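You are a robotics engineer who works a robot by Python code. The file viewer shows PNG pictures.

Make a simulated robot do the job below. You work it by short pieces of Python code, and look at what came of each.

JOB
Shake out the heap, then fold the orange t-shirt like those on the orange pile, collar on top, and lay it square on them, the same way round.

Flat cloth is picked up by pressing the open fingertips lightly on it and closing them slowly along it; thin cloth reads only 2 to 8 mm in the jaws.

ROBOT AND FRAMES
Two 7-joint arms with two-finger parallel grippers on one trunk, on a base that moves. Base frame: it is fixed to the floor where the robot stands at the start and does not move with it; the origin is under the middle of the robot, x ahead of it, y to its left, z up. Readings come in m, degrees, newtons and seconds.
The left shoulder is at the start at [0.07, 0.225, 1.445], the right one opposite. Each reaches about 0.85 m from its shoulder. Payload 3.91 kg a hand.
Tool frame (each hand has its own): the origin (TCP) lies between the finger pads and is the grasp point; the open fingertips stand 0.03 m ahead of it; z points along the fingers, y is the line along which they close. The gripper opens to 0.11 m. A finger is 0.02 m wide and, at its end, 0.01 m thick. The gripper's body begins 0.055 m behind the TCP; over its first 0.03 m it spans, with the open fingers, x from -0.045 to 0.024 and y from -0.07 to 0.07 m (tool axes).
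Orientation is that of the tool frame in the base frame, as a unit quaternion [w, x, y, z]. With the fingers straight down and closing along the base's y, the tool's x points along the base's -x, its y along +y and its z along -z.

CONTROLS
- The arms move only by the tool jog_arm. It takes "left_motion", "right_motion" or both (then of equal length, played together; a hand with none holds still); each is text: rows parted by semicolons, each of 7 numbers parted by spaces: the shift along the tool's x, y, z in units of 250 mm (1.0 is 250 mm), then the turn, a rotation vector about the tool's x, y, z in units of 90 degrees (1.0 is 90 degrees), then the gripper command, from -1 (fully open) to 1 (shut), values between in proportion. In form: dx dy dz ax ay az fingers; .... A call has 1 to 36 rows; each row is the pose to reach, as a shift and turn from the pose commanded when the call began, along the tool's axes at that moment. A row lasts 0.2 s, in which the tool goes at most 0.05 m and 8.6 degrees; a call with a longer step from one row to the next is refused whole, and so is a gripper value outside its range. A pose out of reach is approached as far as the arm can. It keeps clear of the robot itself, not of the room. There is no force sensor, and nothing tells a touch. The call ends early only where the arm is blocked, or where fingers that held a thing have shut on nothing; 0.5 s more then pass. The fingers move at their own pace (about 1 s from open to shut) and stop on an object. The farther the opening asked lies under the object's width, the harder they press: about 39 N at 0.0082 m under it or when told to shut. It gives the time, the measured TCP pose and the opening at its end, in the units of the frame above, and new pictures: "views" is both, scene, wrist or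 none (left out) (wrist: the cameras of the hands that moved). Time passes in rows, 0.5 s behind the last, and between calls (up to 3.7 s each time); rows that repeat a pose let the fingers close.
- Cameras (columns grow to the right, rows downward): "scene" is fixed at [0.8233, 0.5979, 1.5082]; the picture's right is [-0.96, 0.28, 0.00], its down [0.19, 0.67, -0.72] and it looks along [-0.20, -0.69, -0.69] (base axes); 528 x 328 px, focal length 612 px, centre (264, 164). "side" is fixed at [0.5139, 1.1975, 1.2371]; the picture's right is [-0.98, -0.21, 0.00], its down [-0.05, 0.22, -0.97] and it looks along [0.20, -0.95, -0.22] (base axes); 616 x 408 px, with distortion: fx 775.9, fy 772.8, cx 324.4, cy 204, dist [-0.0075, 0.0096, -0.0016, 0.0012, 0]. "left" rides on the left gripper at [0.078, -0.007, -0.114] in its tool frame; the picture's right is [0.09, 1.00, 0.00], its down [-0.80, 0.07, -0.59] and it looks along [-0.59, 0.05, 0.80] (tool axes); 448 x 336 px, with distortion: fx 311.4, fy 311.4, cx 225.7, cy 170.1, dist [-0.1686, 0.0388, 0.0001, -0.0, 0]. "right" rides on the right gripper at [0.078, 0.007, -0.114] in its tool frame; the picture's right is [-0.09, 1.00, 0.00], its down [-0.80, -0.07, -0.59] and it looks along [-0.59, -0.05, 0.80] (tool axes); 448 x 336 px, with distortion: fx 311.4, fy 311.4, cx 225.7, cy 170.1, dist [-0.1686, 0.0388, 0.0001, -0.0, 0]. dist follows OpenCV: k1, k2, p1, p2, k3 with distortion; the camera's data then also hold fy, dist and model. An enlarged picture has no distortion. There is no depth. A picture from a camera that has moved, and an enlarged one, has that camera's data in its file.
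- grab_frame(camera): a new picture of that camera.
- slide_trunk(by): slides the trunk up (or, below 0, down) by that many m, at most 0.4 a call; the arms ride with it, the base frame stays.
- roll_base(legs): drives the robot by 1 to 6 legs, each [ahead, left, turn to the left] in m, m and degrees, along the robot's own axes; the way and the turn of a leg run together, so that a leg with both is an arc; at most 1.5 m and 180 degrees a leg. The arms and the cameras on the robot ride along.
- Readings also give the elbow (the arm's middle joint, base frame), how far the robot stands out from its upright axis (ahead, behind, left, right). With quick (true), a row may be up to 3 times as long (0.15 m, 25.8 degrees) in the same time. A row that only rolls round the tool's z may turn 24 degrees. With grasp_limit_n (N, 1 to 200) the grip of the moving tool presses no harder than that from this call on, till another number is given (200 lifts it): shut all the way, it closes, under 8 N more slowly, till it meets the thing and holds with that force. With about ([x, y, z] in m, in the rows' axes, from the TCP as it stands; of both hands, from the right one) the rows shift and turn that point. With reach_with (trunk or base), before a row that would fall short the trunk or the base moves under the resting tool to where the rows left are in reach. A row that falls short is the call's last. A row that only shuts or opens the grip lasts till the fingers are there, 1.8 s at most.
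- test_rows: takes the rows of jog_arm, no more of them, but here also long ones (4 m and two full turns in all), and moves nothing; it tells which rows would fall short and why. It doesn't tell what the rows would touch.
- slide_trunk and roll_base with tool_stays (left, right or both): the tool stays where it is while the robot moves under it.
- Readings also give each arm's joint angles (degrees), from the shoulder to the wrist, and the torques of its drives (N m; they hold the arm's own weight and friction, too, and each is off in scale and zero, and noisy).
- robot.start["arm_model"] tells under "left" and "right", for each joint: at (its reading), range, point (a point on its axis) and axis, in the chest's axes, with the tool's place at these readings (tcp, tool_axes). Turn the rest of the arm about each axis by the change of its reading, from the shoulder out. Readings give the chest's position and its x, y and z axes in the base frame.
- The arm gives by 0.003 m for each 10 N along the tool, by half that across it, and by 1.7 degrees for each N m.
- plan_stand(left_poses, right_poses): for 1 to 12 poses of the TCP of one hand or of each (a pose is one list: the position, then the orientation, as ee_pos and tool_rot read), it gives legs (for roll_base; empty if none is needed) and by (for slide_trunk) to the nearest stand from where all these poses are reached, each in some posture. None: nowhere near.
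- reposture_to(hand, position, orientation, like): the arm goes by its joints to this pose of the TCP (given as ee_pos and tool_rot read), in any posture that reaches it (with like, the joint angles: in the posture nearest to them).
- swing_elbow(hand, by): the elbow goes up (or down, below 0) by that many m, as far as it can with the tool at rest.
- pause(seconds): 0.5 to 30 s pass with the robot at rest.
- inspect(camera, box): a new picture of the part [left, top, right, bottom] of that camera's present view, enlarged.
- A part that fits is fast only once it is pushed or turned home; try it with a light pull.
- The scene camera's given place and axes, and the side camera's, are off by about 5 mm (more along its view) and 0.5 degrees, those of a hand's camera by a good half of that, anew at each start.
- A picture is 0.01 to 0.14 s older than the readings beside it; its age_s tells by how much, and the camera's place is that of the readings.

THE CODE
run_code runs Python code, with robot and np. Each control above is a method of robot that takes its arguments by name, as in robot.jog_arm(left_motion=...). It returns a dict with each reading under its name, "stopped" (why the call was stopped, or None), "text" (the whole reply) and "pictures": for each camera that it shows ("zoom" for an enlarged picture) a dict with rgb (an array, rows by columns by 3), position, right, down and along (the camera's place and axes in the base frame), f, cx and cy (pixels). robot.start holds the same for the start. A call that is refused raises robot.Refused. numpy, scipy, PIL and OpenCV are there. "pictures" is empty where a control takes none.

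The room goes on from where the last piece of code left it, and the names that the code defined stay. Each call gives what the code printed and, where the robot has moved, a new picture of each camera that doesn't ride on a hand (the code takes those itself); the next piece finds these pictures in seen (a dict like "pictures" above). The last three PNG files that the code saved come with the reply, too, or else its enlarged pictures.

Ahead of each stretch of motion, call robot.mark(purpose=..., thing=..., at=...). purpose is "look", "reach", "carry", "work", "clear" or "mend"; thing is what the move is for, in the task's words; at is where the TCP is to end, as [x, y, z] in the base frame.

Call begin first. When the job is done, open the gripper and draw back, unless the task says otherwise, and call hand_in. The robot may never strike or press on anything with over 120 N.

Request:
begin()

```text
The code runs in /workdir/runs/start0.
time_s: 0.0
left_ee_pos: [0.5249, 0.2945, 0.9712]
left_tool_rot: [-0.001, -0.001, 1.0, -0.001]
left_width: 0.1099
left_joint angles: [14.7, 2.1, 9.1, 78.8, -2.5, -93.6, -6.7]
left_joint torques: [13.57, 0.72, 1.12, 8.61, -0.19, -0.14, -0.27]
left_elbow: [0.165, 0.239, 1.16]
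right_ee_pos: [0.414, -0.1579, 0.9712]
right_tool_rot: [-0.001, -0.002, 1.0, 0.0]
right_width: 0.1099
right_joint angles: [-5.9, 2.1, -13.0, 102.3, 6.8, -96.0, 6.2]
right_joint torques: [6.68, -1.58, -0.04, 8.35, -0.04, -0.07, 0.05]
right_elbow: [0.059, -0.232, 1.145]
trunk travel left (down, up): [-0.94, 0.0]
robot x, y, heading: [0.0, 0.0006, -0.1]
stands out: [0.57, 0.26, 0.36, 0.29]
chest position: [0.0046, 0.0006, 1.4448]
chest axes: [[1.0, 0.0, -0.0032], [0.0, 1.0, -0.0004], [0.0032, 0.0004, 1.0]]
at 0 s; pictures: scene, side
```

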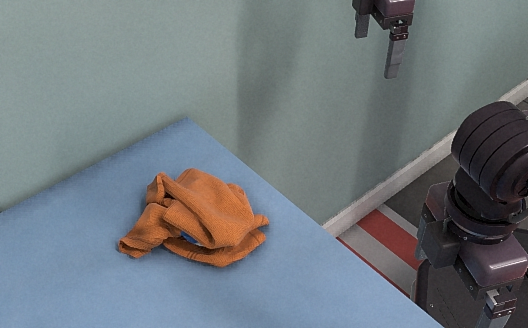

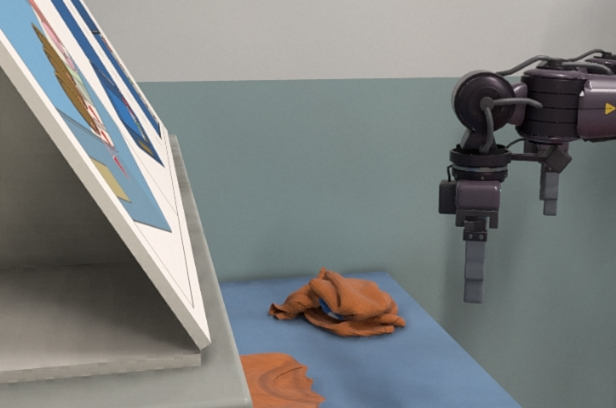

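```python
from PIL import Image
import cv2, json
def save(p,name,s=1):
    im=Image.fromarray(p['rgb'])
    if s!=1: im=im.resize((int(im.width*s),int(im.height*s)),Image.LANCZOS)
    im.save(name)
print({k:v for k,v in robot.start.items() if k not in('pictures','text')})
L=robot.grab_frame(camera='left');R=robot.grab_frame(camera='right')
print(L['text']); print({k:v for k,v in L['pictures']['left'].items() if k!='rgb'})
save(L['pictures']['left'],'l.png',2);save(R['pictures']['right'],'r.png',2)
```

```text
{'stopped': None, 'time_s': 0.0, 'left_ee_pos': [0.5249, 0.2945, 0.9712], 'left_tool_rot': [-0.001, -0.001, 1.0, -0.001], 'left_width': 0.1099, 'left_joint angles': [14.7, 2.1, 9.1, 78.8, -2.5, -93.6, -6.7], 'left_joint torques': [13.57, 0.72, 1.12, 8.61, -0.19, -0.14, -0.27], 'left_elbow': [0.165, 0.239, 1.16], 'right_ee_pos': [0.414, -0.1579, 0.9712], 'right_tool_rot': [-0.001, -0.002, 1.0, 0.0], 'right_width': 0.1099, 'right_joint angles': [-5.9, 2.1, -13.0, 102.3, 6.8, -96.0, 6.2], 'right_joint torques': [6.68, -1.58, -0.04, 8.35, -0.04, -0.07, 0.05], 'right_elbow': [0.059, -0.232, 1.145], 'trunk travel left (down, up)': [-0.94, 0.0], 'robot x, y, heading': [0.0, 0.0006, -0.1], 'stands out': [0.57, 0.26, 0.36, 0.29], 'chest position': [0.0046, 0.0006, 1.4448], 'chest axes': [[1.0, 0.0, -0.0032], [0.0, 1.0, -0.0004], [0.0032, 0.0004, 1.0]], 'arm_model': {'left': {'at': [14.73, 2.13, 9.05, 78.75, -2.45, -93.57, -6.74], 'range': [[-66.0, 170.0], [-23.0, 147.0], [-147.0, 147.0], [2.0, 144.0], [-84.0, 84.0], [-115.0, 115.0], [-172.0, 172.0]], 'point': [[0.0654, 0.1544, 0.0005], [0.0654, 0.2244, 0.0005], [0.0885, 0.2278, -0.0864], [0.1616, 0.2389, -0.284], [0.4436, 0.285, -0.285], [0.5179, 0.2939, -0.28], [0.5181, 0.2939, -0.335]], 'axis': [[0.0, -1.0, -0.0004], [0.9663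, -0.0001, 0.2574], [-0.2572, -0.0376, 0.9656], [0.1615, -0.9869, 0.0046], [-0.0664, -0.0062, 0.9978], [0.1192, -0.9929, 0.0017], [-0.0045, 0.0012, 1.0]], 'slides': [False, False, False, False, False, False, False], 'tcp': [0.5187, 0.2937, -0.47], 'tool_axes': [[-1.0, -0.0018, -0.0045], [-0.0018, 1.0, -0.0012], [0.0045, -0.0012, -1.0]]}, 'right': {'at': [-5.91, 2.14, -13.02, 102.27, 6.81, -95.99, 6.23], 'range': [[-66.0, 170.0], [-23.0, 147.0], [-147.0, 147.0], [2.0, 144.0], [-84.0, 84.0], [-115.0, 115.0], [-172.0, 172.0]], 'point': [[0.0654, -0.1556, 0.0003], [0.0654, -0.2256, 0.0003], [0.0564, -0.2289, -0.0892], [0.0549, -0.2322, -0.3001], [0.3328, -0.167, -0.2891], [0.4069, -0.1587, -0.2809], [0.4072, -0.1587, -0.3359]], 'axis': [[0.0, -1.0, -0.0004], [-0.995, 0.0, 0.0997], [-0.0997, -0.0369, -0.9943], [0.2278, -0.9736, 0.0133], [0.1084, 0.0117, -0.994], [0.1113, -0.9938, 0.0004], [0.0048, 0.0001, -1.0]], 'slides': [False, False, False, False, False, False, False], 'tcp': [0.4078, -0.1587, -0.4709], 'tool_axes': [[-1.0, -0.0029, -0.0048], [-0.0029, 1.0, 0.0001], [0.0048, 0.0001, -1.0]]}}}
taken
{'position': array([0.4473, 0.2882, 1.0854]), 'right': array([-0.0891,  0.9961, -0.0015]), 'down': array([0.802 , 0.0727, 0.5929]), 'along': array([ 0.5906,  0.0517, -0.8053]), 'f': 311.4, 'cx': 225.7, 'cy': 170.1, 'fy': 311.4, 'dist': array([-1.686e-01,  3.880e-02,  1.000e-04, -0.000e+00,  0.000e+00]), 'model': 'radial', 'age_s': 0.086}
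at 0 s; pictures: l.png, r.png
```

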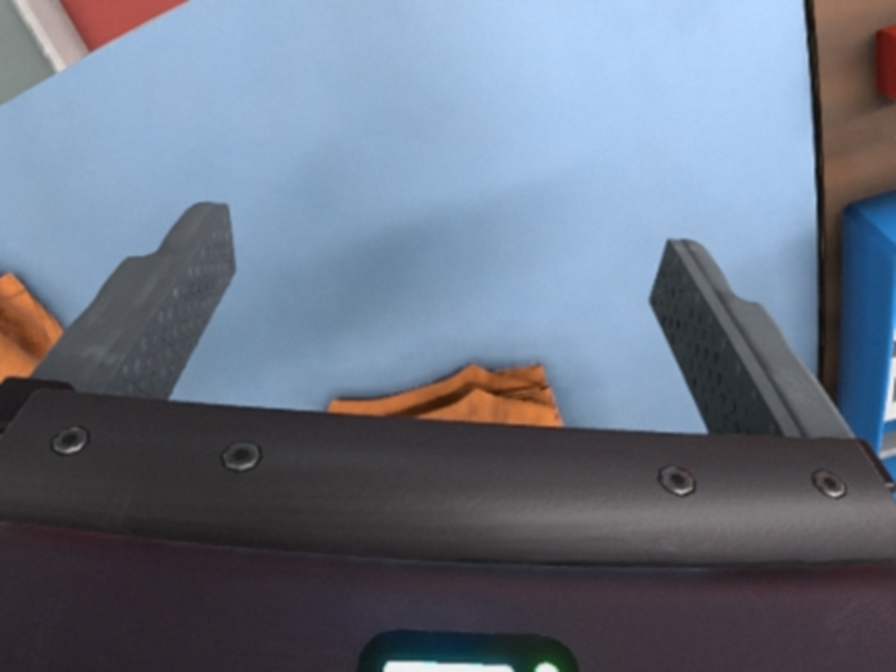

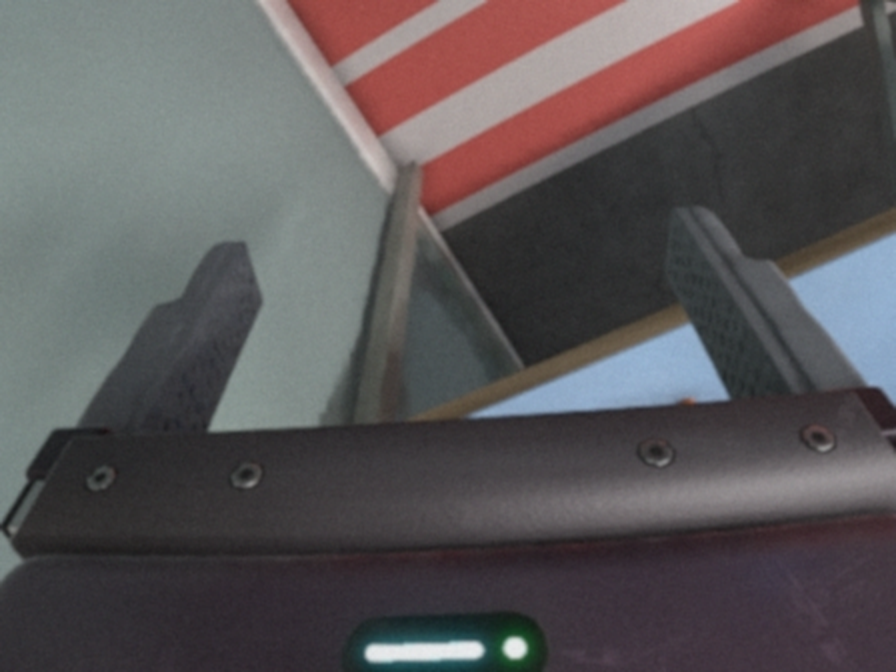

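```python
S=robot.start['pictures']['scene'];D=robot.start['pictures']['side']
save(S,'s.png',2.5);save(D,'d.png',2)
z=robot.inspect(camera='scene',box=[100,150,290,280]); save(z['pictures']['zoom'],'z.png'); print(z['pictures']['zoom']['rgb'].shape)
print({k:v for k,v in z['pictures']['zoom'].items() if k!='rgb'})
print({k:v for k,v in S.items() if k!='rgb'});print({k:v for k,v in D.items() if k!='rgb'})
```

```text
(328, 528, 3)
{'position': array([0.8233, 0.5979, 1.5082]), 'right': array([-0.961 ,  0.2765,  0.    ]), 'down': array([ 0.1919,  0.6671, -0.7198]), 'along': array([-0.199 , -0.6917, -0.6942]), 'f': 1544.3, 'cx': 438.1, 'cy': 35.3, 'age_s': 0.101}
{'position': array([0.8233, 0.5979, 1.5082]), 'right': array([-0.961 ,  0.2765,  0.    ]), 'down': array([ 0.1919,  0.6671, -0.7198]), 'along': array([-0.199 , -0.6917, -0.6942]), 'f': 612.1, 'cx': 264.0, 'cy': 164.0, 'age_s': 0.101}
{'position': array([0.5139, 1.1975, 1.2371]), 'right': array([-0.9777, -0.21  ,  0.    ]), 'down': array([-0.0469,  0.2186, -0.9747]), 'along': array([ 0.2047, -0.953 , -0.2236]), 'f': 775.9, 'cx': 324.4, 'cy': 204.0, 'fy': 772.8, 'dist': array([-0.0075,  0.0096, -0.0016,  0.0012,  0.    ]), 'model': 'radial', 'age_s': 0.115}
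at 0 s; pictures: s.png, d.png, z.png
```

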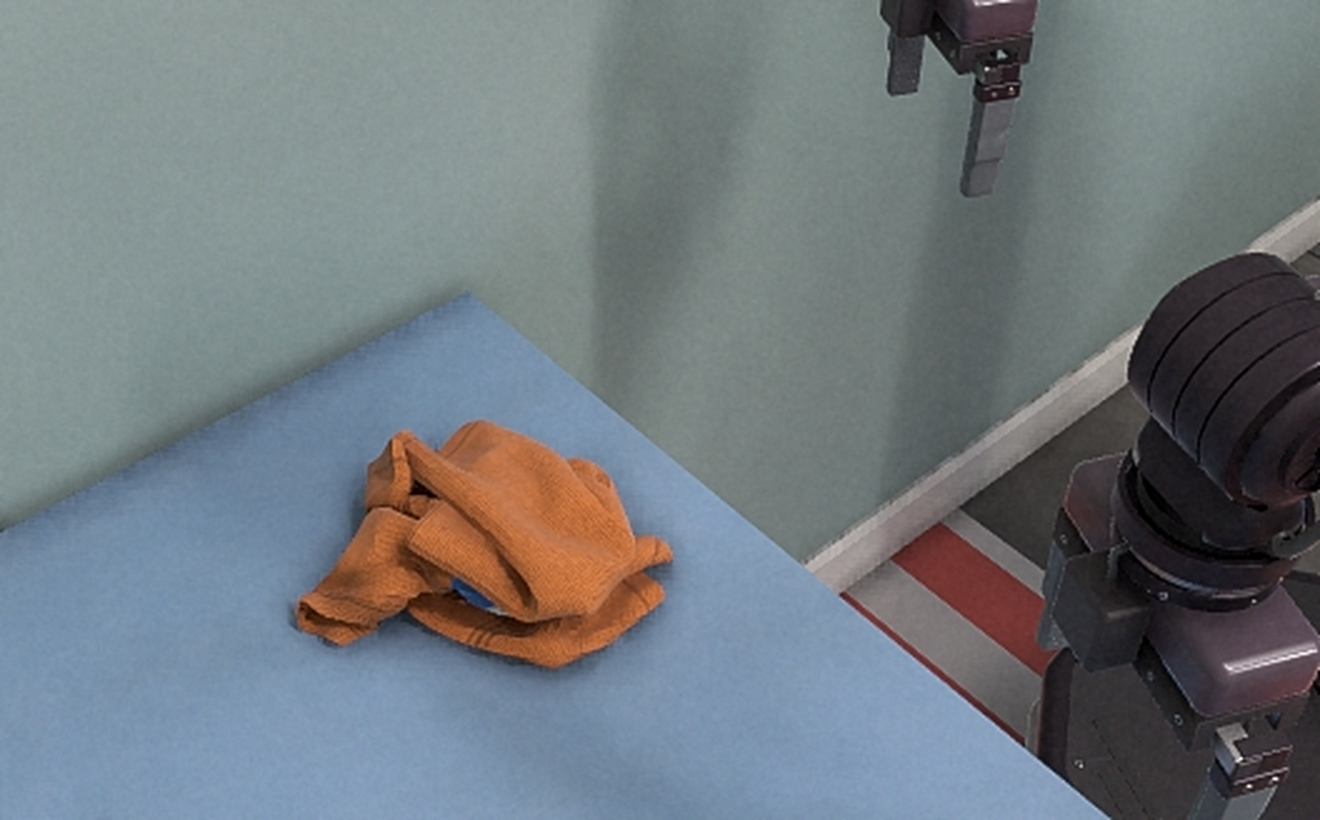

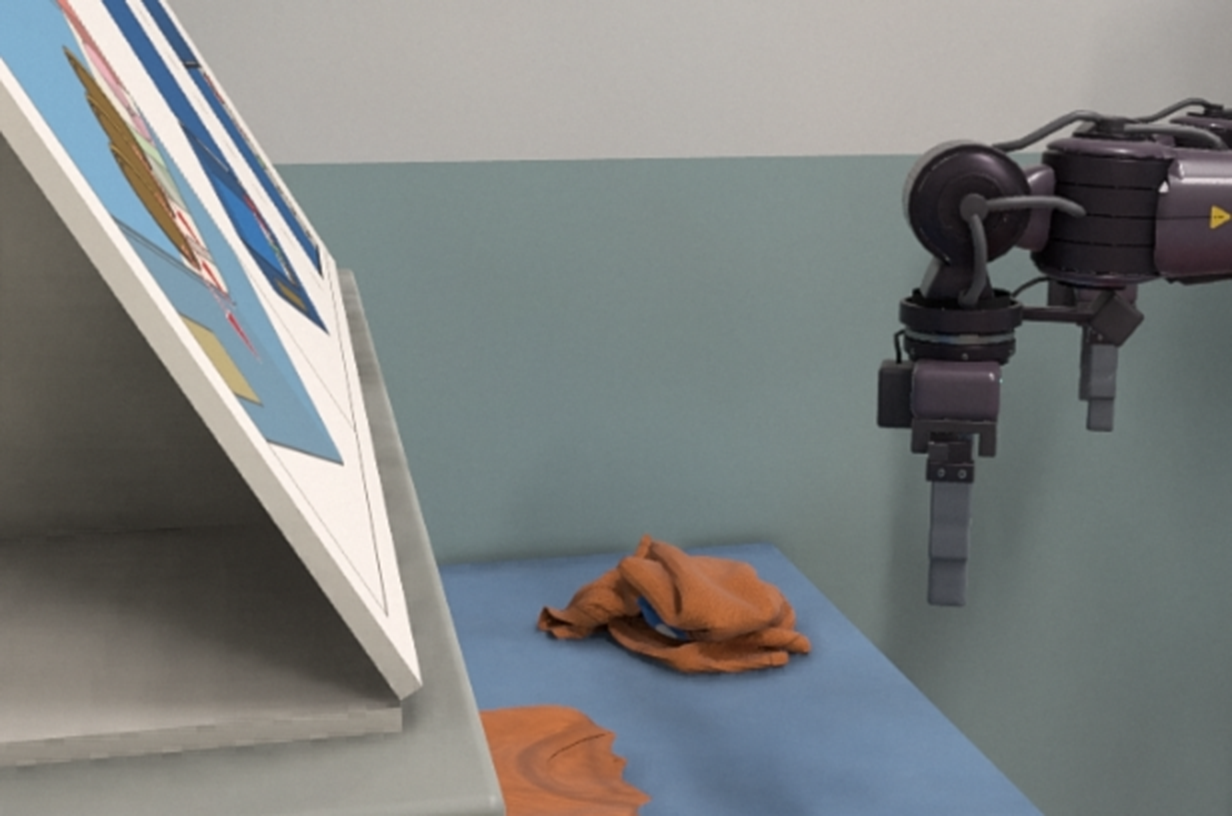

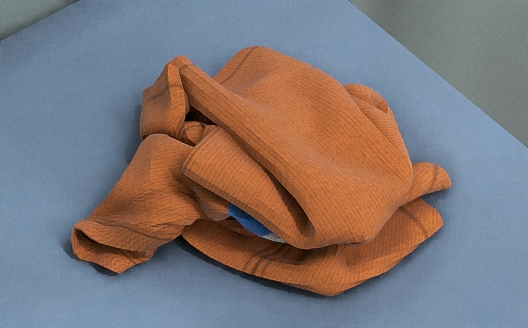

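```python
from scipy.spatial.transform import Rotation as Rot, Slerp
def ray(p,u,v):
    fx=p['f'];fy=p.get('fy',fx)
    if 'dist' in p and p['dist'] is not None:
        K=np.array([[fx,0,p['cx']],[0,fy,p['cy']],[0,0,1.]])
        x,y=cv2.undistortPointsIter(np.array([[[u,v]]],float),K,np.array(p['dist'],float),None,None,(cv2.TERM_CRITERIA_COUNT|cv2.TERM_CRITERIA_EPS,50,1e-9))[0,0]
    else: x=(u-p['cx'])/fx;y=(v-p['cy'])/fy
    d=np.array(p['along'])+x*np.array(p['right'])+y*np.array(p['down'])
    return np.array(p['position'],float),d/np.linalg.norm(d)
def onz(p,u,v,z):
    o,d=ray(p,u,v); return o+d*(z-o[2])/d[2]
def tri(*obs):
    A=np.zeros((3,3));b=np.zeros(3);rs=[]
    for p,u,v in obs:
        o,d=ray(p,u,v);M=np.eye(3)-np.outer(d,d);A+=M;b+=M@o;rs.append((o,M))
    X=np.linalg.solve(A,b)
    return X,[round(float(np.linalg.norm(M@(X-o))),4) for o,M in rs]
def proj(p,X):
    X=np.atleast_2d(np.array(X,float))-np.array(p['position'])
    z=X@np.array(p['along']);x=X@np.array(p['right'])/z;y=X@np.array(p['down'])/z
    if 'dist' in p and p['dist'] is not None:
        k1,k2,p1,p2,k3=p['dist'];r2=x*x+y*y;s=1+k1*r2+k2*r2*r2+k3*r2**3
        x,y=x*s+2*p1*x*y+p2*(r2+2*x*x),y*s+p1*(r2+2*y*y)+2*p2*x*y
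    uv=np.stack([p['cx']+p['f']*x,p['cy']+p.get('fy',p['f'])*y],1)
    uv[z<=0.01]=-1e4
    return uv
np.set_printoptions(precision=4,suppress=True)
print('corner',tri((S,468/2.5,293/2.5),(D,773/2,543/2)))
print('heap tip',tri((S,672/2.5,552/2.5),(D,810/2,648/2)))
print('heap tipL',tri((S,298/2.5,603/2.5),(D,543/2,608/2)))
print('heap top',tri((S,404/2.5,432/2.5),(D,647/2,536/2)))
print('blue',tri((S,457/2.5,580/2.5),(D,640/2,600/2)))
```

```text
corner (array([ 0.7114, -0.3382,  0.7384]), [0.0002, 0.0002])
heap tip (array([ 0.637 , -0.0262,  0.7502]), [0.0017, 0.0017])
heap tipL (array([ 0.8742, -0.042 ,  0.7611]), [0.001, 0.001])
heap top (array([ 0.7932, -0.1192,  0.8109]), [0.0055, 0.0055])
blue (array([ 0.7786, -0.0094,  0.7881]), [0.0022, 0.0022])
at 0 s; pictures: none, as the robot has not moved
```

```python
ZT=0.74
def ortho(p,z=ZT,xr=(0.1,1.5),yr=(-0.6,0.9),res=0.0015,grid=0.1):
    xs=np.arange(xr[1],xr[0],-res);ys=np.arange(yr[1],yr[0],-res)
    X,Y=np.meshgrid(xs,ys,indexing='ij')
    P=np.stack([X.ravel(),Y.ravel(),np.full(X.size,z)],1)
    uv=proj(p,P)
    Q=P-np.array(p['position']);zz=Q@np.array(p['along']);r=np.hypot(Q@np.array(p['right']),Q@np.array(p['down']))/np.maximum(zz,1e-6)
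    uv[r>1.3]=-1e4
    uv=uv.reshape(X.shape+(2,)).astype(np.float32)
    im=cv2.remap(p['rgb'],uv[...,0],uv[...,1],cv2.INTER_CUBIC)
    return im
def gridon(im,xr=(0.1,1.5),yr=(-0.6,0.9),res=0.0015,grid=0.1):
    im=im.copy()
    for x in np.arange(np.ceil(xr[0]/grid)*grid,xr[1],grid):
        r=int(round((xr[1]-x)/res));ov=im.copy();cv2.line(ov,(0,r),(im.shape[1],r),(255,255,0),1);im=cv2.addWeighted(ov,.35,im,.65,0);cv2.putText(im,'%.2f'%x,(2,r-2),0,0.4,(255,255,255),1)
    for y in np.arange(np.ceil(yr[0]/grid)*grid,yr[1],grid):
        c=int(round((yr[1]-y)/res));ov=im.copy();cv2.line(ov,(c,0),(c,im.shape[0]),(255,255,0),1);im=cv2.addWeighted(ov,.35,im,.65,0);cv2.putText(im,'%.2f'%y,(c+2,12),0,0.4,(255,255,255),1)
    return im
Lp=L['pictures']['left'];Rp=R['pictures']['right']
Image.fromarray(gridon(ortho(S))).save('o1.png');Image.fromarray(gridon(ortho(D))).save('o2.png');Image.fromarray(gridon(ortho(Lp))).save('o3.png')
for u,v in [(1110,820),(806,565),(468,293),(0,531)]: print(onz(S,u/2.5,v/2.5,ZT))
for u,v in [(0,104),(190,0),(806,0),(822,370),(543,365),(330,403)]: print(onz(Lp,u/2,v/2,ZT))
```

```text
[0.4508 0.2241 0.74  ]
[ 0.5517 -0.0007  0.74  ]
[ 0.7114 -0.3364  0.74  ]
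[ 1.0592 -0.1776  0.74  ]
[0.5516 0.0284 0.74  ]
[0.4931 0.1547 0.74  ]
[0.4598 0.4782 0.74  ]
[0.7032 0.5941 0.74  ]
[0.7166 0.3773 0.74  ]
[0.7671 0.2248 0.74  ]
at 0 s; pictures: o1.png, o2.png, o3.png
```

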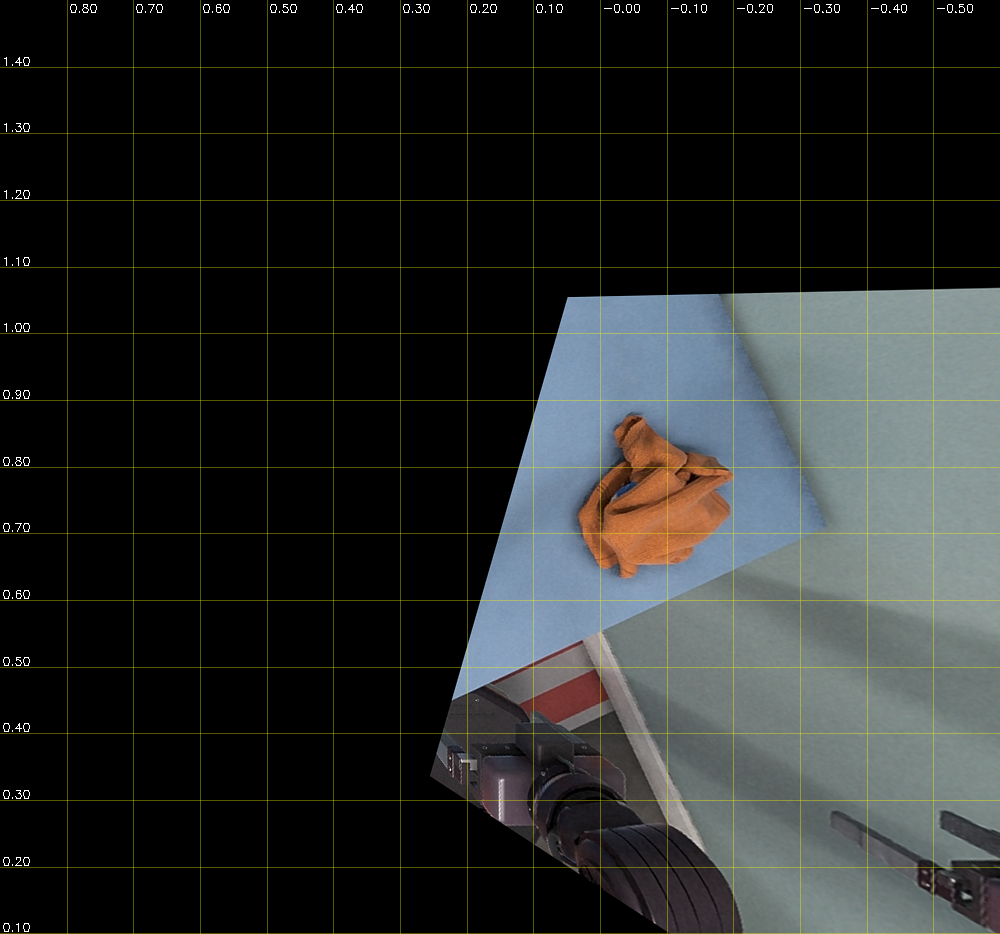

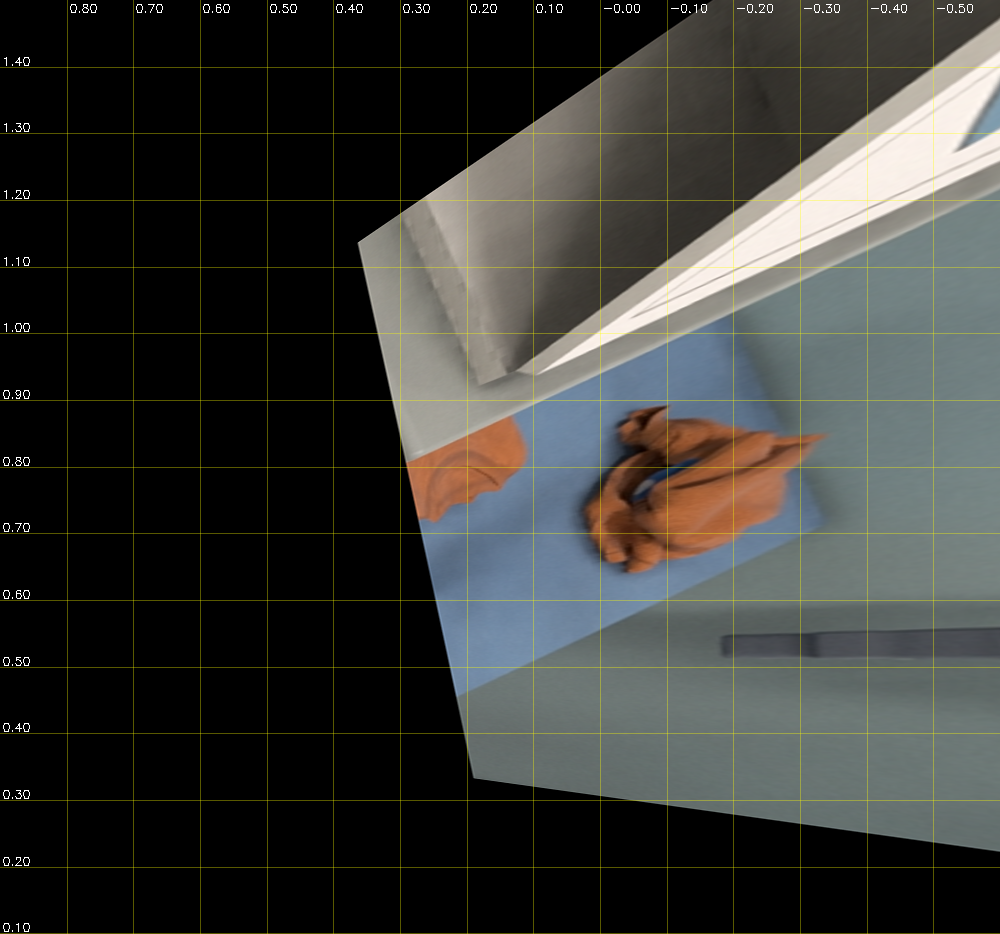

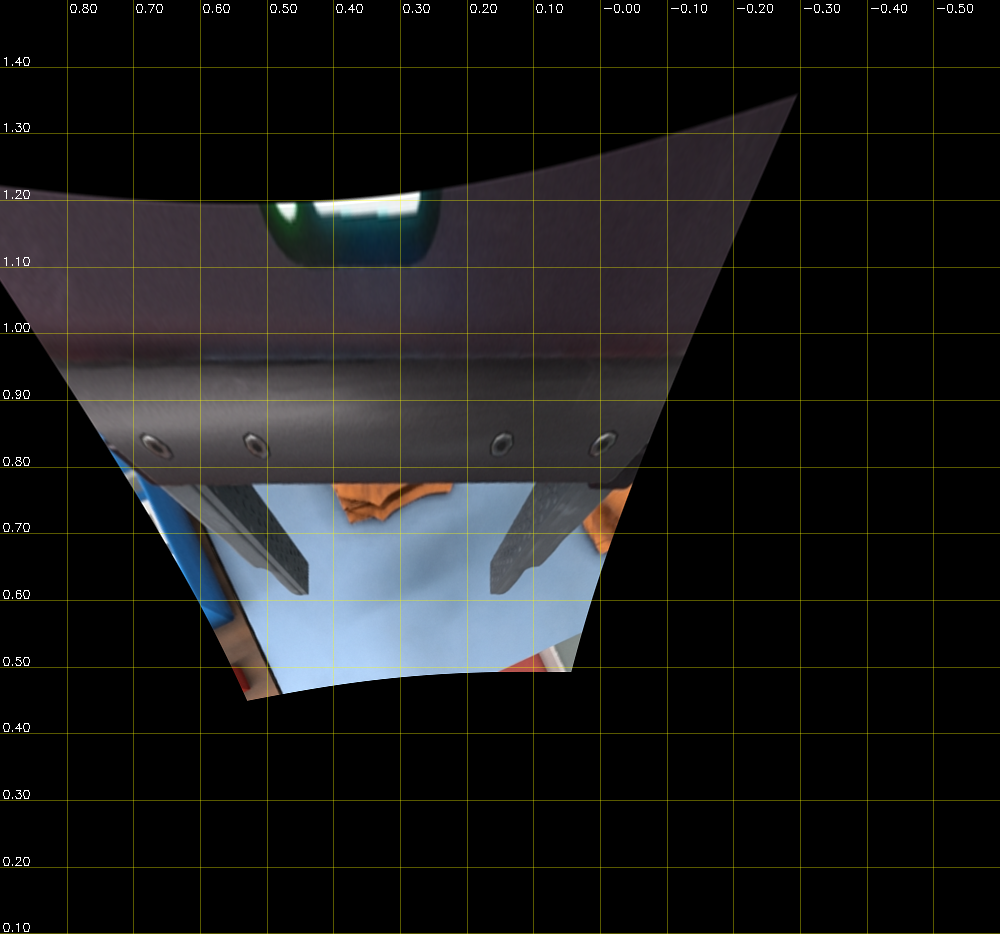

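```python
z1=robot.inspect(camera='side',box=[225,335,345,408]); save(z1['pictures']['zoom'],'z1.png',1.6)
z2=robot.inspect(camera='side',box=[260,255,415,345]); save(z2['pictures']['zoom'],'z2.png',1.6)
z3=robot.inspect(camera='scene',box=[150,200,240,256]); save(z3['pictures']['zoom'],'z3.png',1.8)
```

```text
at 0 s; pictures: z1.png, z2.png, z3.png
```

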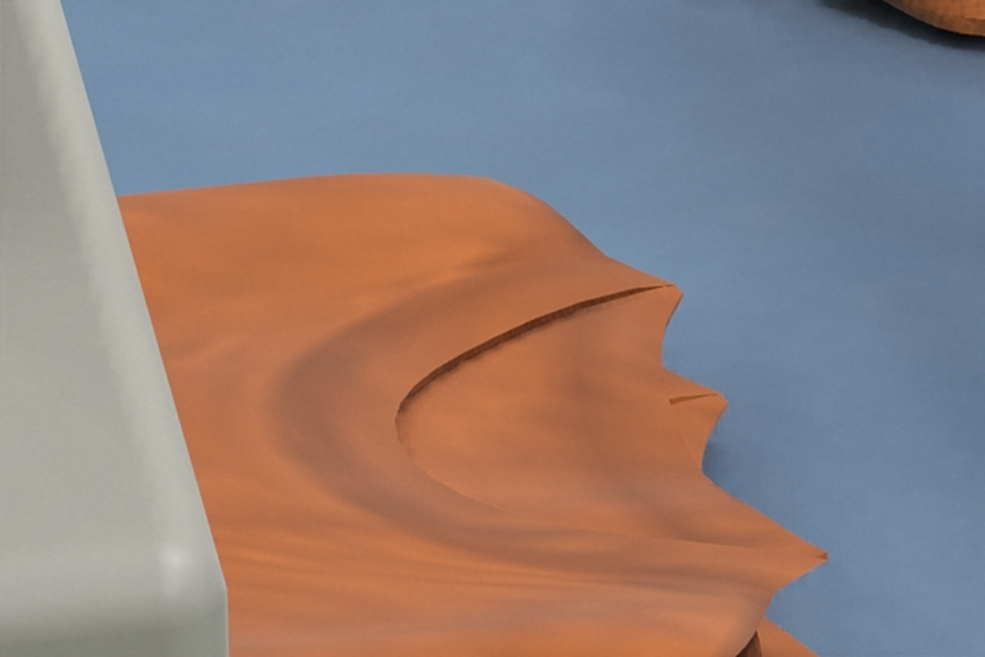

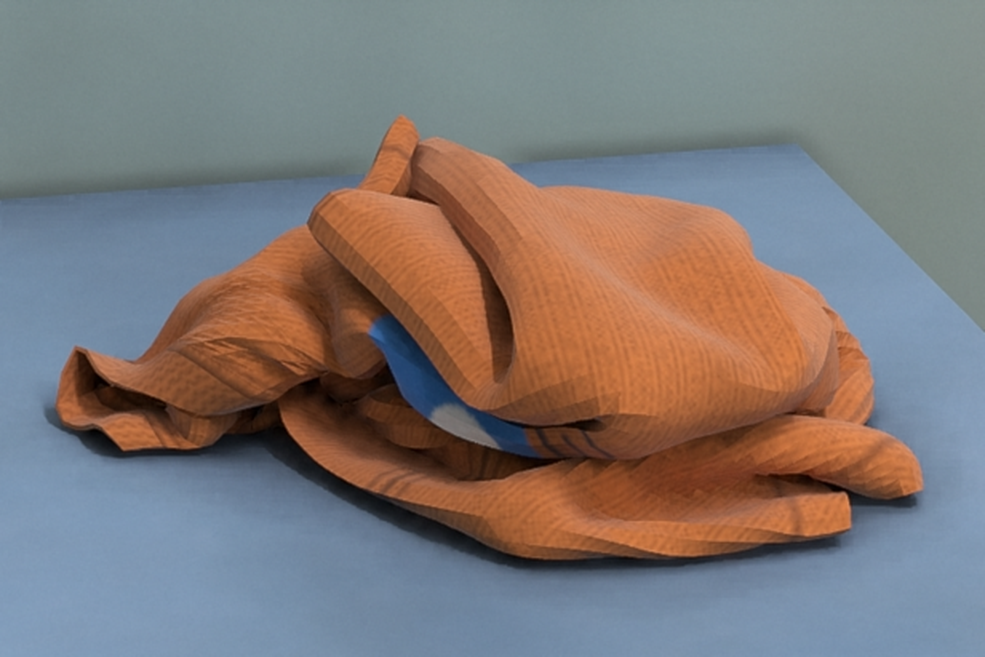

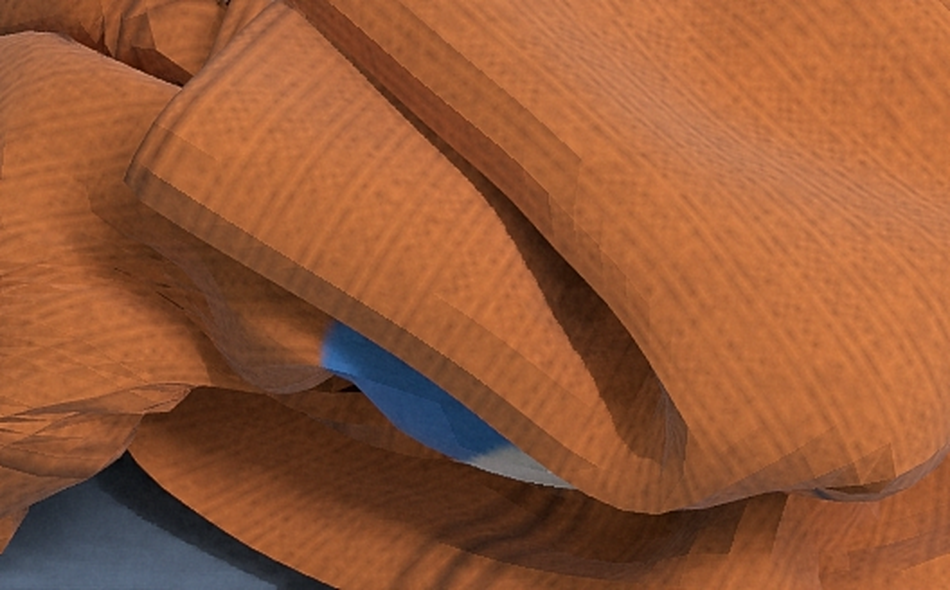

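```python
YAW=np.radians(24.9); O=np.array([0.7114,-0.3374,0.])
RT=Rot.from_euler('z',YAW).as_matrix()
def T2B(p): return (RT@np.array(p,float).T).T+O
def B2T(p): return (RT.T@(np.array(p,float)-O).T).T
R0=np.diag([-1.,1,-1])
def ori(yaw=0,pitch=0,roll=0,spin=0):
    # table frame: fingers down; spin about fingers' own axis (as yaw), roll leans fingers to +w, pitch leans them to +u, then yaw
    return Rot.from_euler('z',yaw,degrees=True).as_matrix()@Rot.from_euler('y',-pitch,degrees=True).as_matrix()@Rot.from_euler('x',roll,degrees=True).as_matrix()@Rot.from_euler('z',spin,degrees=True).as_matrix()@R0
def q2R(q): return Rot.from_quat([q[1],q[2],q[3],q[0]]).as_matrix()
def R2q(R):
    q=Rot.from_matrix(R).as_quat(); return [float(q[3]),float(q[0]),float(q[1]),float(q[2])]
last=robot.start
CMD={};GR={'left':-1.,'right':-1.}
def meas(h,r=None):
    r=r or last
    return B2T(r[h+'_ee_pos']),RT.T@q2R(r[h+'_tool_rot'])
def sync(hs=('left','right')):
    for h in hs: CMD[h]=meas(h)
sync()
def g_of(width): return float(np.clip(1-2*width/0.11,-1,1))
def rows_of(h,traj):
    p0,Rc=CMD[h];out=[]
    for p,Rm,g in traj:
        d=Rc.T@(p-p0)/0.25;a=Rot.from_matrix(Rc.T@Rm).as_rotvec()/(np.pi/2)
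        out.append(' '.join('%.5f'%x for x in [*d,*a,g]))
    return '; '.join(out)
from scipy.interpolate import PchipInterpolator
def path(h,wps,n=None,v=0.04,a=7.,ease=True,start=None):
    """wps: list of (pos,R or None,grip or None); smooth path, n rows"""
    p0,Rc=(start or CMD[h])[:2];g0=start[2] if start else GR[h]
    P=[np.array(p0)];Rs=[Rc];G=[g0]
    for p,Rm,g in wps:
        P.append(P[-1] if p is None else np.array(p,float));Rs.append(Rs[-1] if Rm is None else Rm);G.append(G[-1] if g is None else g)
    c=[0]
    for i in range(1,len(P)):
        c.append(c[-1]+max(np.linalg.norm(P[i]-P[i-1])/v,np.degrees(Rot.from_matrix(Rs[i-1].T@Rs[i]).magnitude())/a,0.3))
    c=np.array(c);fp=PchipInterpolator(c,np.array(P)) if len(P)>2 else (lambda s:P[0]+(P[1]-P[0])*s/c[-1])
    sl=Slerp(c,Rot.from_matrix(np.array(Rs)))
    if n is None: n=int(np.ceil(c[-1]*1.05))+(2 if ease else 0)
    wv=np.ones(n)
    if ease and n>=4: wv[0]=wv[-1]=0.4;wv[1]=wv[-2]=0.8
    s=np.minimum(np.cumsum(wv)/wv.sum()*c[-1],c[-1])
    return [(np.array(fp(x)),sl(x).as_matrix(),float(np.interp(x,c,G))) for x in s]
def both(wl,wr,**k):
    n=k.pop('n',None) or max(len(path('left',wl,**k)),len(path('right',wr,**k)))
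    return path('left',wl,n=n,**k),path('right',wr,n=n,**k)
def status(r=None):
    r=r or last
    for h in('left','right'):
        p,Rm=meas(h,r)
        print(h,'tcp',p,'z',Rm[:,2].round(2),'y',Rm[:,1].round(2),'w',r[h+'_width'],'elbow',B2T(r[h+'_elbow']).round(3),'q',r[h+'_joint angles'])
    x,y,hd=r['robot x, y, heading'];print('base',B2T([x,y,0])[:2],round(hd-np.degrees(YAW),1),'chest z',r['chest position'][2],'t',r['time_s'],'stopped',r['stopped'])
def args(l,r):
    kw={}
    if l: kw['left_motion']=rows_of('left',l)
    if r: kw['right_motion']=rows_of('right',r)
    return kw
def test(l=None,r=None):
    print(robot.test_rows(**args(l,r))['text'])
def go(l=None,r=None,quiet=False,**k):
    global last
    res=robot.jog_arm(**args(l,r),**k);last=res
    for h,t in(('left',l),('right',r)):
        if t:
            CMD[h]=(t[-1][0],t[-1][1]);GR[h]=t[-1][2]
            if res['stopped']: CMD[h]=meas(h)
    if res['stopped'] or 'short' in res['text']: print('TEXT',res['text'][:600])
    if not quiet: status()
    return res
def mark(purpose,thing,at): robot.mark(purpose=purpose,thing=thing,at=[float(x) for x in T2B(at)])
def Tcam(p):
    q=dict(p);q['position']=B2T(p['position'])
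    for k in('right','down','along'): q[k]=RT.T@np.array(p[k])
    return q
def cam(c): return Tcam(robot.grab_frame(camera=c)['pictures'][c])
def zoom(c,box): return Tcam(robot.inspect(camera=c,box=[int(b) for b in box])['pictures']['zoom'])
def top(p,name,z=ZT,xr=(-0.15,0.8),yr=(-0.1,1.0),res=0.001,grid=0.1):
    im=gridon(ortho(p,z,xr,yr,res),xr,yr,res,grid);Image.fromarray(im).save(name);return im
status()
lk=path('left',[(B2T([0.50,0.29,1.16]),ori(yaw=-24.9,pitch=15),None)])
test(l=lk)
```

```text
left tcp [0.0969 0.6517 0.9712] z [-0. -0. -1.] y [ 0.42  0.91 -0.  ] w 0.1099 elbow [-0.253  0.753  1.16 ] q [14.7, 2.1, 9.1, 78.8, -2.5, -93.6, -6.7]
right tcp [-0.1942  0.288   0.9712] z [-0.  0. -1.] y [0.42 0.91 0.  ] w 0.1099 elbow [-0.547  0.37   1.145] q [-5.9, 2.1, -13.0, 102.3, 6.8, -96.0, 6.2]
base [-0.503   0.6061] -25.0 chest z 1.4448 t 0.0 stopped None
left hand would fall short: row 4, 5, 6, 7, 8 (row 4: the arm would meet the robot's body; short by 0.03 m and 2.0 degrees; another posture of the arm reaches the last pose; with reach_with the robot looks for a place from which the rows are in reach)
at 0 s; pictures: scene, side
```

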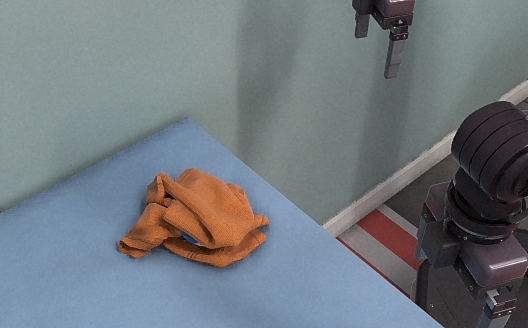

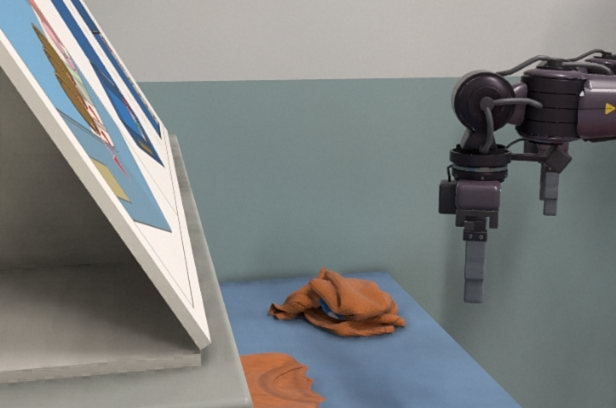

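```python
for x,z,pt in [(0.52,1.12,15),(0.55,1.12,18),(0.55,1.15,22),(0.52,1.15,25),(0.55,1.18,25),(0.58,1.16,15),(0.6,1.2,18)]:
    print(x,z,pt,end=' ');test(l=path('left',[(B2T([x,0.29,z]),ori(yaw=-24.9,pitch=pt),None)]))
```

```text
0.52 1.12 15 left hand would fall short: row 4, 5, 6 (row 4: the arm would meet the robot's body; short by 0.023 m and 2.0 degrees; another posture of the arm reaches the last pose; with reach_with the robot looks for a place from which the rows are in reach)
0.55 1.12 18 every row is in reach
0.55 1.15 22 left hand would fall short: row 6, 7 (row 6: the arm would meet the robot's body; short by 0.018 m and 2.0 degrees; another posture of the arm reaches the last pose; with reach_with the robot looks for a place from which the rows are in reach)
0.52 1.15 25 every row is in reach
0.55 1.18 25 left hand would fall short: row 6, 7, 8 (row 6: the arm would meet the robot's body; short by 0.033 m and 4.0 degrees; another posture of the arm reaches the last pose; with reach_with the robot looks for a place from which the rows are in reach)
0.58 1.16 15 left hand would fall short: row 5, 6, 7, 8 (row 5: the arm would meet the robot's body; short by 0.029 m and 2.0 degrees; another posture of the arm reaches the last pose; with reach_with the robot looks for a place from which the rows are in reach)
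0.6 1.2 18 left hand would fall short: row 5, 6, 7, 8, 9 (row 5: the arm would meet the robot's body; short by 0.031 m and 2.0 degrees; another posture of the arm reaches the last pose; with reach_with the robot looks for a place from which the rows are in reach)
at 0 s; pictures: scene, side
```

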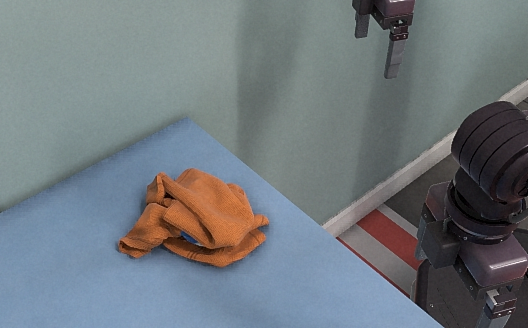

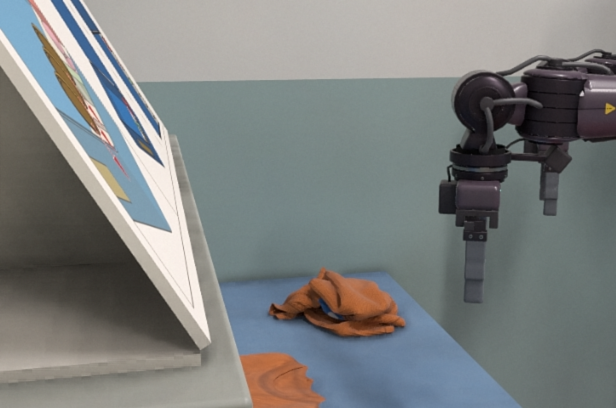

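```python
tg=B2T([0.55,0.29,1.12])
mark('look','the orange pile',tg)
go(l=path('left',[(tg,ori(yaw=-24.9,pitch=18),None)]))
A1=cam('left');Image.fromarray(A1['rgb'][::-1,::-1]).resize((1120,840),Image.LANCZOS).save('l.png')
top(A1,'o1.png',xr=(0.0,0.95),yr=(-0.1,1.1))
```

```text
TEXT time_s: 2.1
left_ee_pos: [0.5325, 0.2937, 1.0099]
left_tool_rot: [0.045, 0.001, 0.999, 0.003]
left_width: 0.1099
left_joint angles: [17.3, 0.5, 19.3, 82.1, -47.8, -95.1, 28.6]
left_joint torques: [13.17, 0.54, 1.13, 8.63, -0.25, -0.11, -0.29]
left_elbow: [0.177, 0.234, 1.166]
right_ee_pos: [0.4148, -0.1577, 0.9714]
right_tool_rot: [-0.002, -0.002, 1.0, -0.001]
right_width: 0.1099
right_joint angles: [-5.9, 2.1, -12.9, 102.0, 6.8, -95.8, 6.2]
right_joint torques: [5.83, -1.49, -0.14, 8.79, 0.0, -0.11, 0.09]
right_elbow: [0.059, -0.232, 1.146]
left joints allow a turn about the tool's z of: [10.
left tcp [0.1034 0.6478 1.0099] z [ 0.08 -0.03 -1.  ] y [0.42 0.91 0.01] w 0.1099 elbow [-0.244  0.743  1.166] q [17.3, 0.5, 19.3, 82.1, -47.8, -95.1, 28.6]
right tcp [-0.1934  0.2879  0.9714] z [-0. -0. -1.] y [ 0.42  0.91 -0.  ] w 0.1099 elbow [-0.547  0.37   1.146] q [-5.9, 2.1, -12.9, 102.0, 6.8, -95.8, 6.2]
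base [-0.503   0.6061] -25.0 chest z 1.4467 t 2.1 stopped stopped in row 4 (left hand): the arm was blocked (arm near the robot's body); the commanded pose is now the measured one
at 2 s; pictures: scene, side, l.png, o1.png
```

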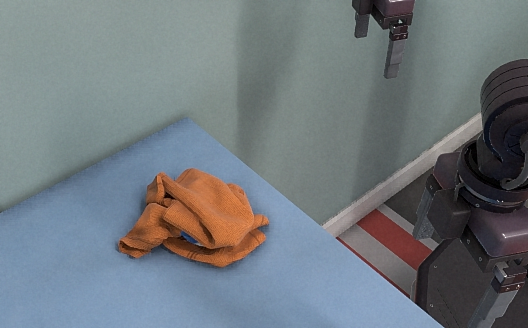

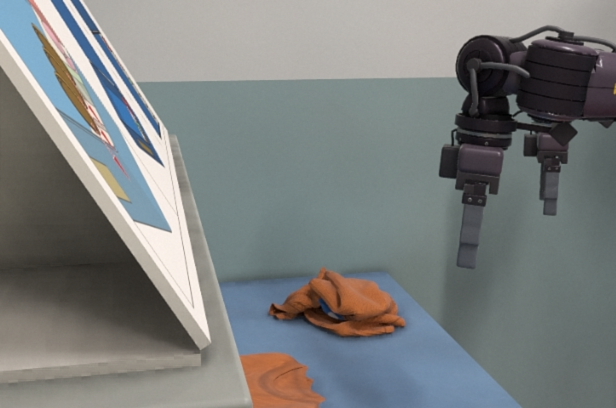

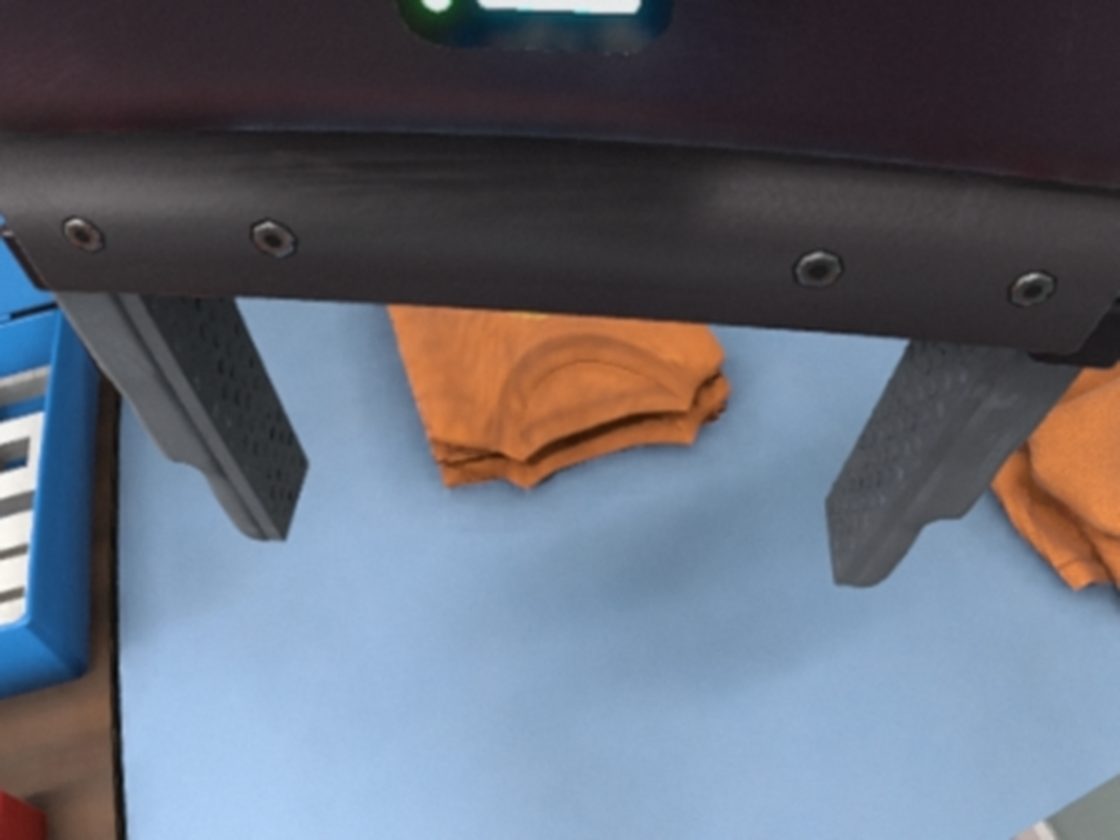

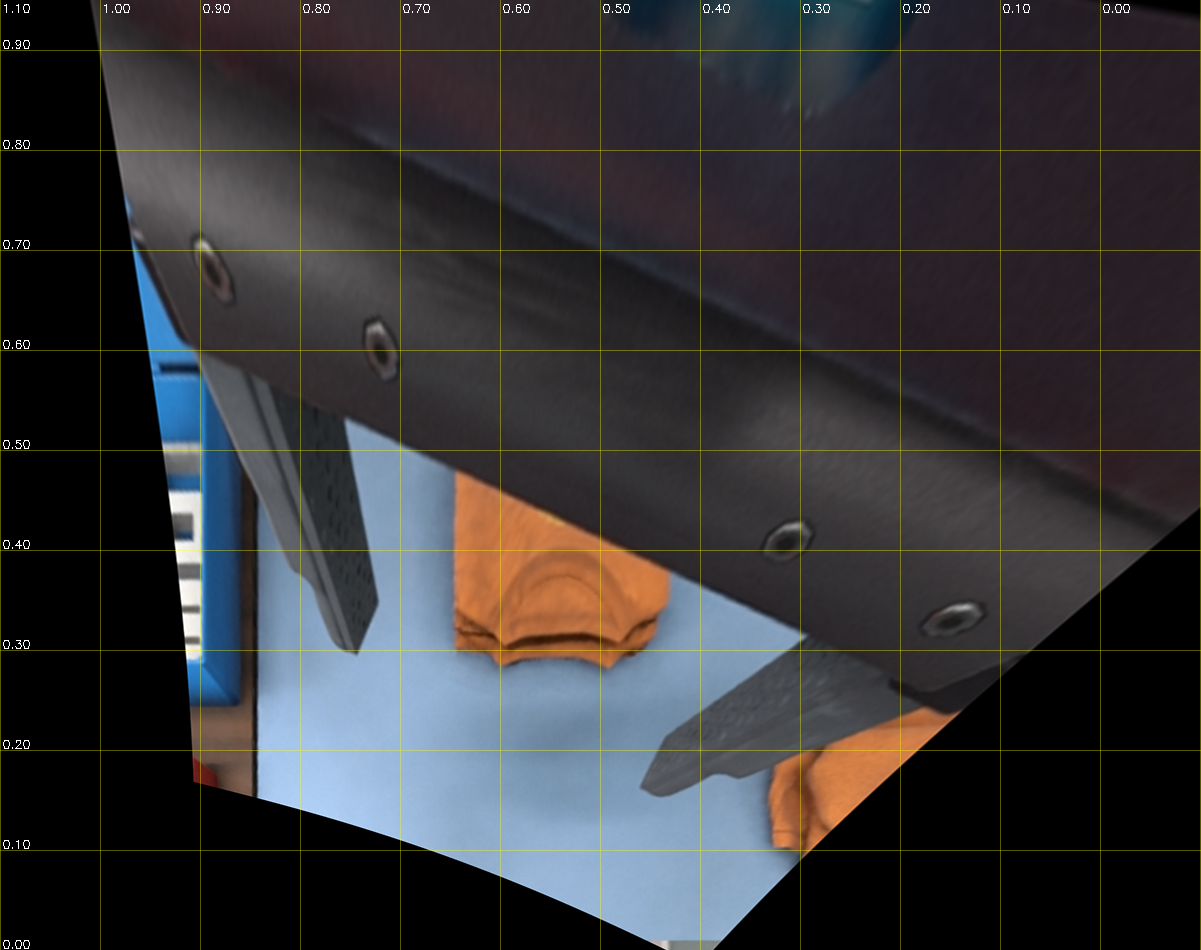

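```python
print(last['text'])
AM=robot.start['arm_model']
def fk(h,q):
    m=AM[h];dq=np.radians(np.array(q)-np.array(m['at']))
    Rm=np.eye(3);t=np.zeros(3);pts=[]
    for i in range(7):
        a=np.array(m['axis'][i]);a=a/np.linalg.norm(a);p=np.array(m['point'][i])
        pts.append(Rm@p+t)
        Ri=Rot.from_rotvec(a*dq[i]).as_matrix()
        t=Rm@(p-Ri@p)+t;Rm=Rm@Ri
    return Rm@np.array(m['tcp'])+t,Rm@np.array(m['tool_axes']).T,np.array(pts)
def chest(r=None):
    r=r or last
    return B2T(r['chest position']),RT.T@np.array(r['chest axes']).T
c,Rc=chest()
for h in('left','right'):
    p,Rm,pts=fk(h,last[h+'_joint angles']);print(Rc@p+c,meas(h)[0],(Rc@Rm-meas(h)[1]).round(3).max())
from scipy.optimize import least_squares
def ik(h,p,Rm,q0=None,ch=None,wq=0.002):
    c,Rc=ch or chest();q0=np.array(last[h+'_joint angles'] if q0 is None else q0,float)
    pt=Rc.T@(np.array(p)-c);Rt=Rc.T@Rm;rg=np.array(AM[h]['range'])
    def f(q):
        a,b,_=fk(h,q);return np.r_[(a-pt)*100,Rot.from_matrix(Rt.T@b).as_rotvec()*20,(q-q0)*wq]
    s=least_squares(f,np.clip(q0,rg[:,0]+.1,rg[:,1]-.1),bounds=(rg[:,0],rg[:,1]))
    a,b,pts=fk(h,s.x)
    return s.x.round(0),round(float(np.linalg.norm(a-pt)),3),round(float(np.degrees(Rot.from_matrix(Rt.T@b).magnitude())),1),(Rc@pts[3]+c).round(3)
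for x,z,pt in [(0.55,1.08,22),(0.55,1.1,25),(0.5,1.1,28),(0.55,1.05,20)]:
    print(x,z,pt,ik('left',B2T([x,0.29,z]),ori(yaw=-24.9,pitch=pt)))
```

```text
time_s: 2.1
left_ee_pos: [0.5325, 0.2937, 1.0099]
left_tool_rot: [0.045, 0.001, 0.999, 0.003]
left_width: 0.1099
left_joint angles: [17.3, 0.5, 19.3, 82.1, -47.8, -95.1, 28.6]
left_joint torques: [13.17, 0.54, 1.13, 8.63, -0.25, -0.11, -0.29]
left_elbow: [0.177, 0.234, 1.166]
right_ee_pos: [0.4148, -0.1577, 0.9714]
right_tool_rot: [-0.002, -0.002, 1.0, -0.001]
right_width: 0.1099
right_joint angles: [-5.9, 2.1, -12.9, 102.0, 6.8, -95.8, 6.2]
right_joint torques: [5.83, -1.49, -0.14, 8.79, 0.0, -0.11, 0.09]
right_elbow: [0.059, -0.232, 1.146]
left joints allow a turn about the tool's z of: [10.0, -250.0]
trunk travel left (down, up): [-0.942, -0.002]
robot x, y, heading: [0.0, 0.0006, -0.1]
stands out: [0.57, 0.26, 0.38, 0.29]
chest position: [0.0055, 0.0013, 1.4467]
chest axes: [[1.0, 0.0001, -0.0039], [-0.0001, 1.0, -0.0009], [0.0039, 0.0009, 1.0]]
stopped in row 4 (left hand): the arm was blocked (arm near the robot's body); the commanded pose is now the measured one
[0.1004 0.6484 1.0119] [0.1034 0.6478 1.0099] 0.002
[-0.1966  0.2886  0.9728] [-0.1934  0.2879  0.9714] 0.004
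0.55 1.08 22 (array([ 14.,  -1.,  21.,  97., -50., -88.,  29.]), 0.0, 0.0, array([-0.263,  0.743,  1.16 ]))
0.55 1.1 25 (array([ 14.,  -3.,  22., 100., -51., -88.,  29.]), 0.0, 0.0, array([-0.267,  0.736,  1.159]))
0.5 1.1 28 (array([  5.,  -8.,  27., 112., -54., -86.,  27.]), 0.0, 0.0, array([-0.32 ,  0.731,  1.151]))
0.55 1.05 20 (array([ 13.,   2.,  17.,  93., -47., -84.,  30.]), 0.0, 0.0, array([-0.261,  0.761,  1.158]))
at 2 s; pictures: none, as the robot has not moved
```

```python
sync()
tg=B2T([0.53,0.29,1.08])
t=path('left',[(B2T([0.53,0.292,1.02]),ori(yaw=-24.9,pitch=13),None),(tg,ori(yaw=-24.9,pitch=24),None)])
test(l=t)
mark('look','the orange pile',tg)
go(l=t)
A2=cam('left');Image.fromarray(A2['rgb'][::-1,::-1]).resize((1120,840),Image.LANCZOS).save('l.png')
top(A2,'o1.png',xr=(0.0,0.95),yr=(-0.1,1.1))
```

```text
every row is in reach
left tcp [0.0963 0.6448 1.0819] z [ 0.37 -0.17 -0.91] y [0.42 0.91 0.  ] w 0.1099 elbow [-0.292  0.744  1.153] q [8.7, -3.6, 22.1, 103.8, -51.0, -87.0, 28.8]
right tcp [-0.1946  0.2879  0.9717] z [-0. -0. -1.] y [ 0.42  0.91 -0.  ] w 0.1099 elbow [-0.547  0.37   1.147] q [-5.9, 2.1, -13.0, 102.0, 6.8, -95.8, 6.2]
base [-0.503   0.6061] -25.0 chest z 1.4467 t 4.3 stopped None
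at 4 s; pictures: scene, side, l.png, o1.png
```

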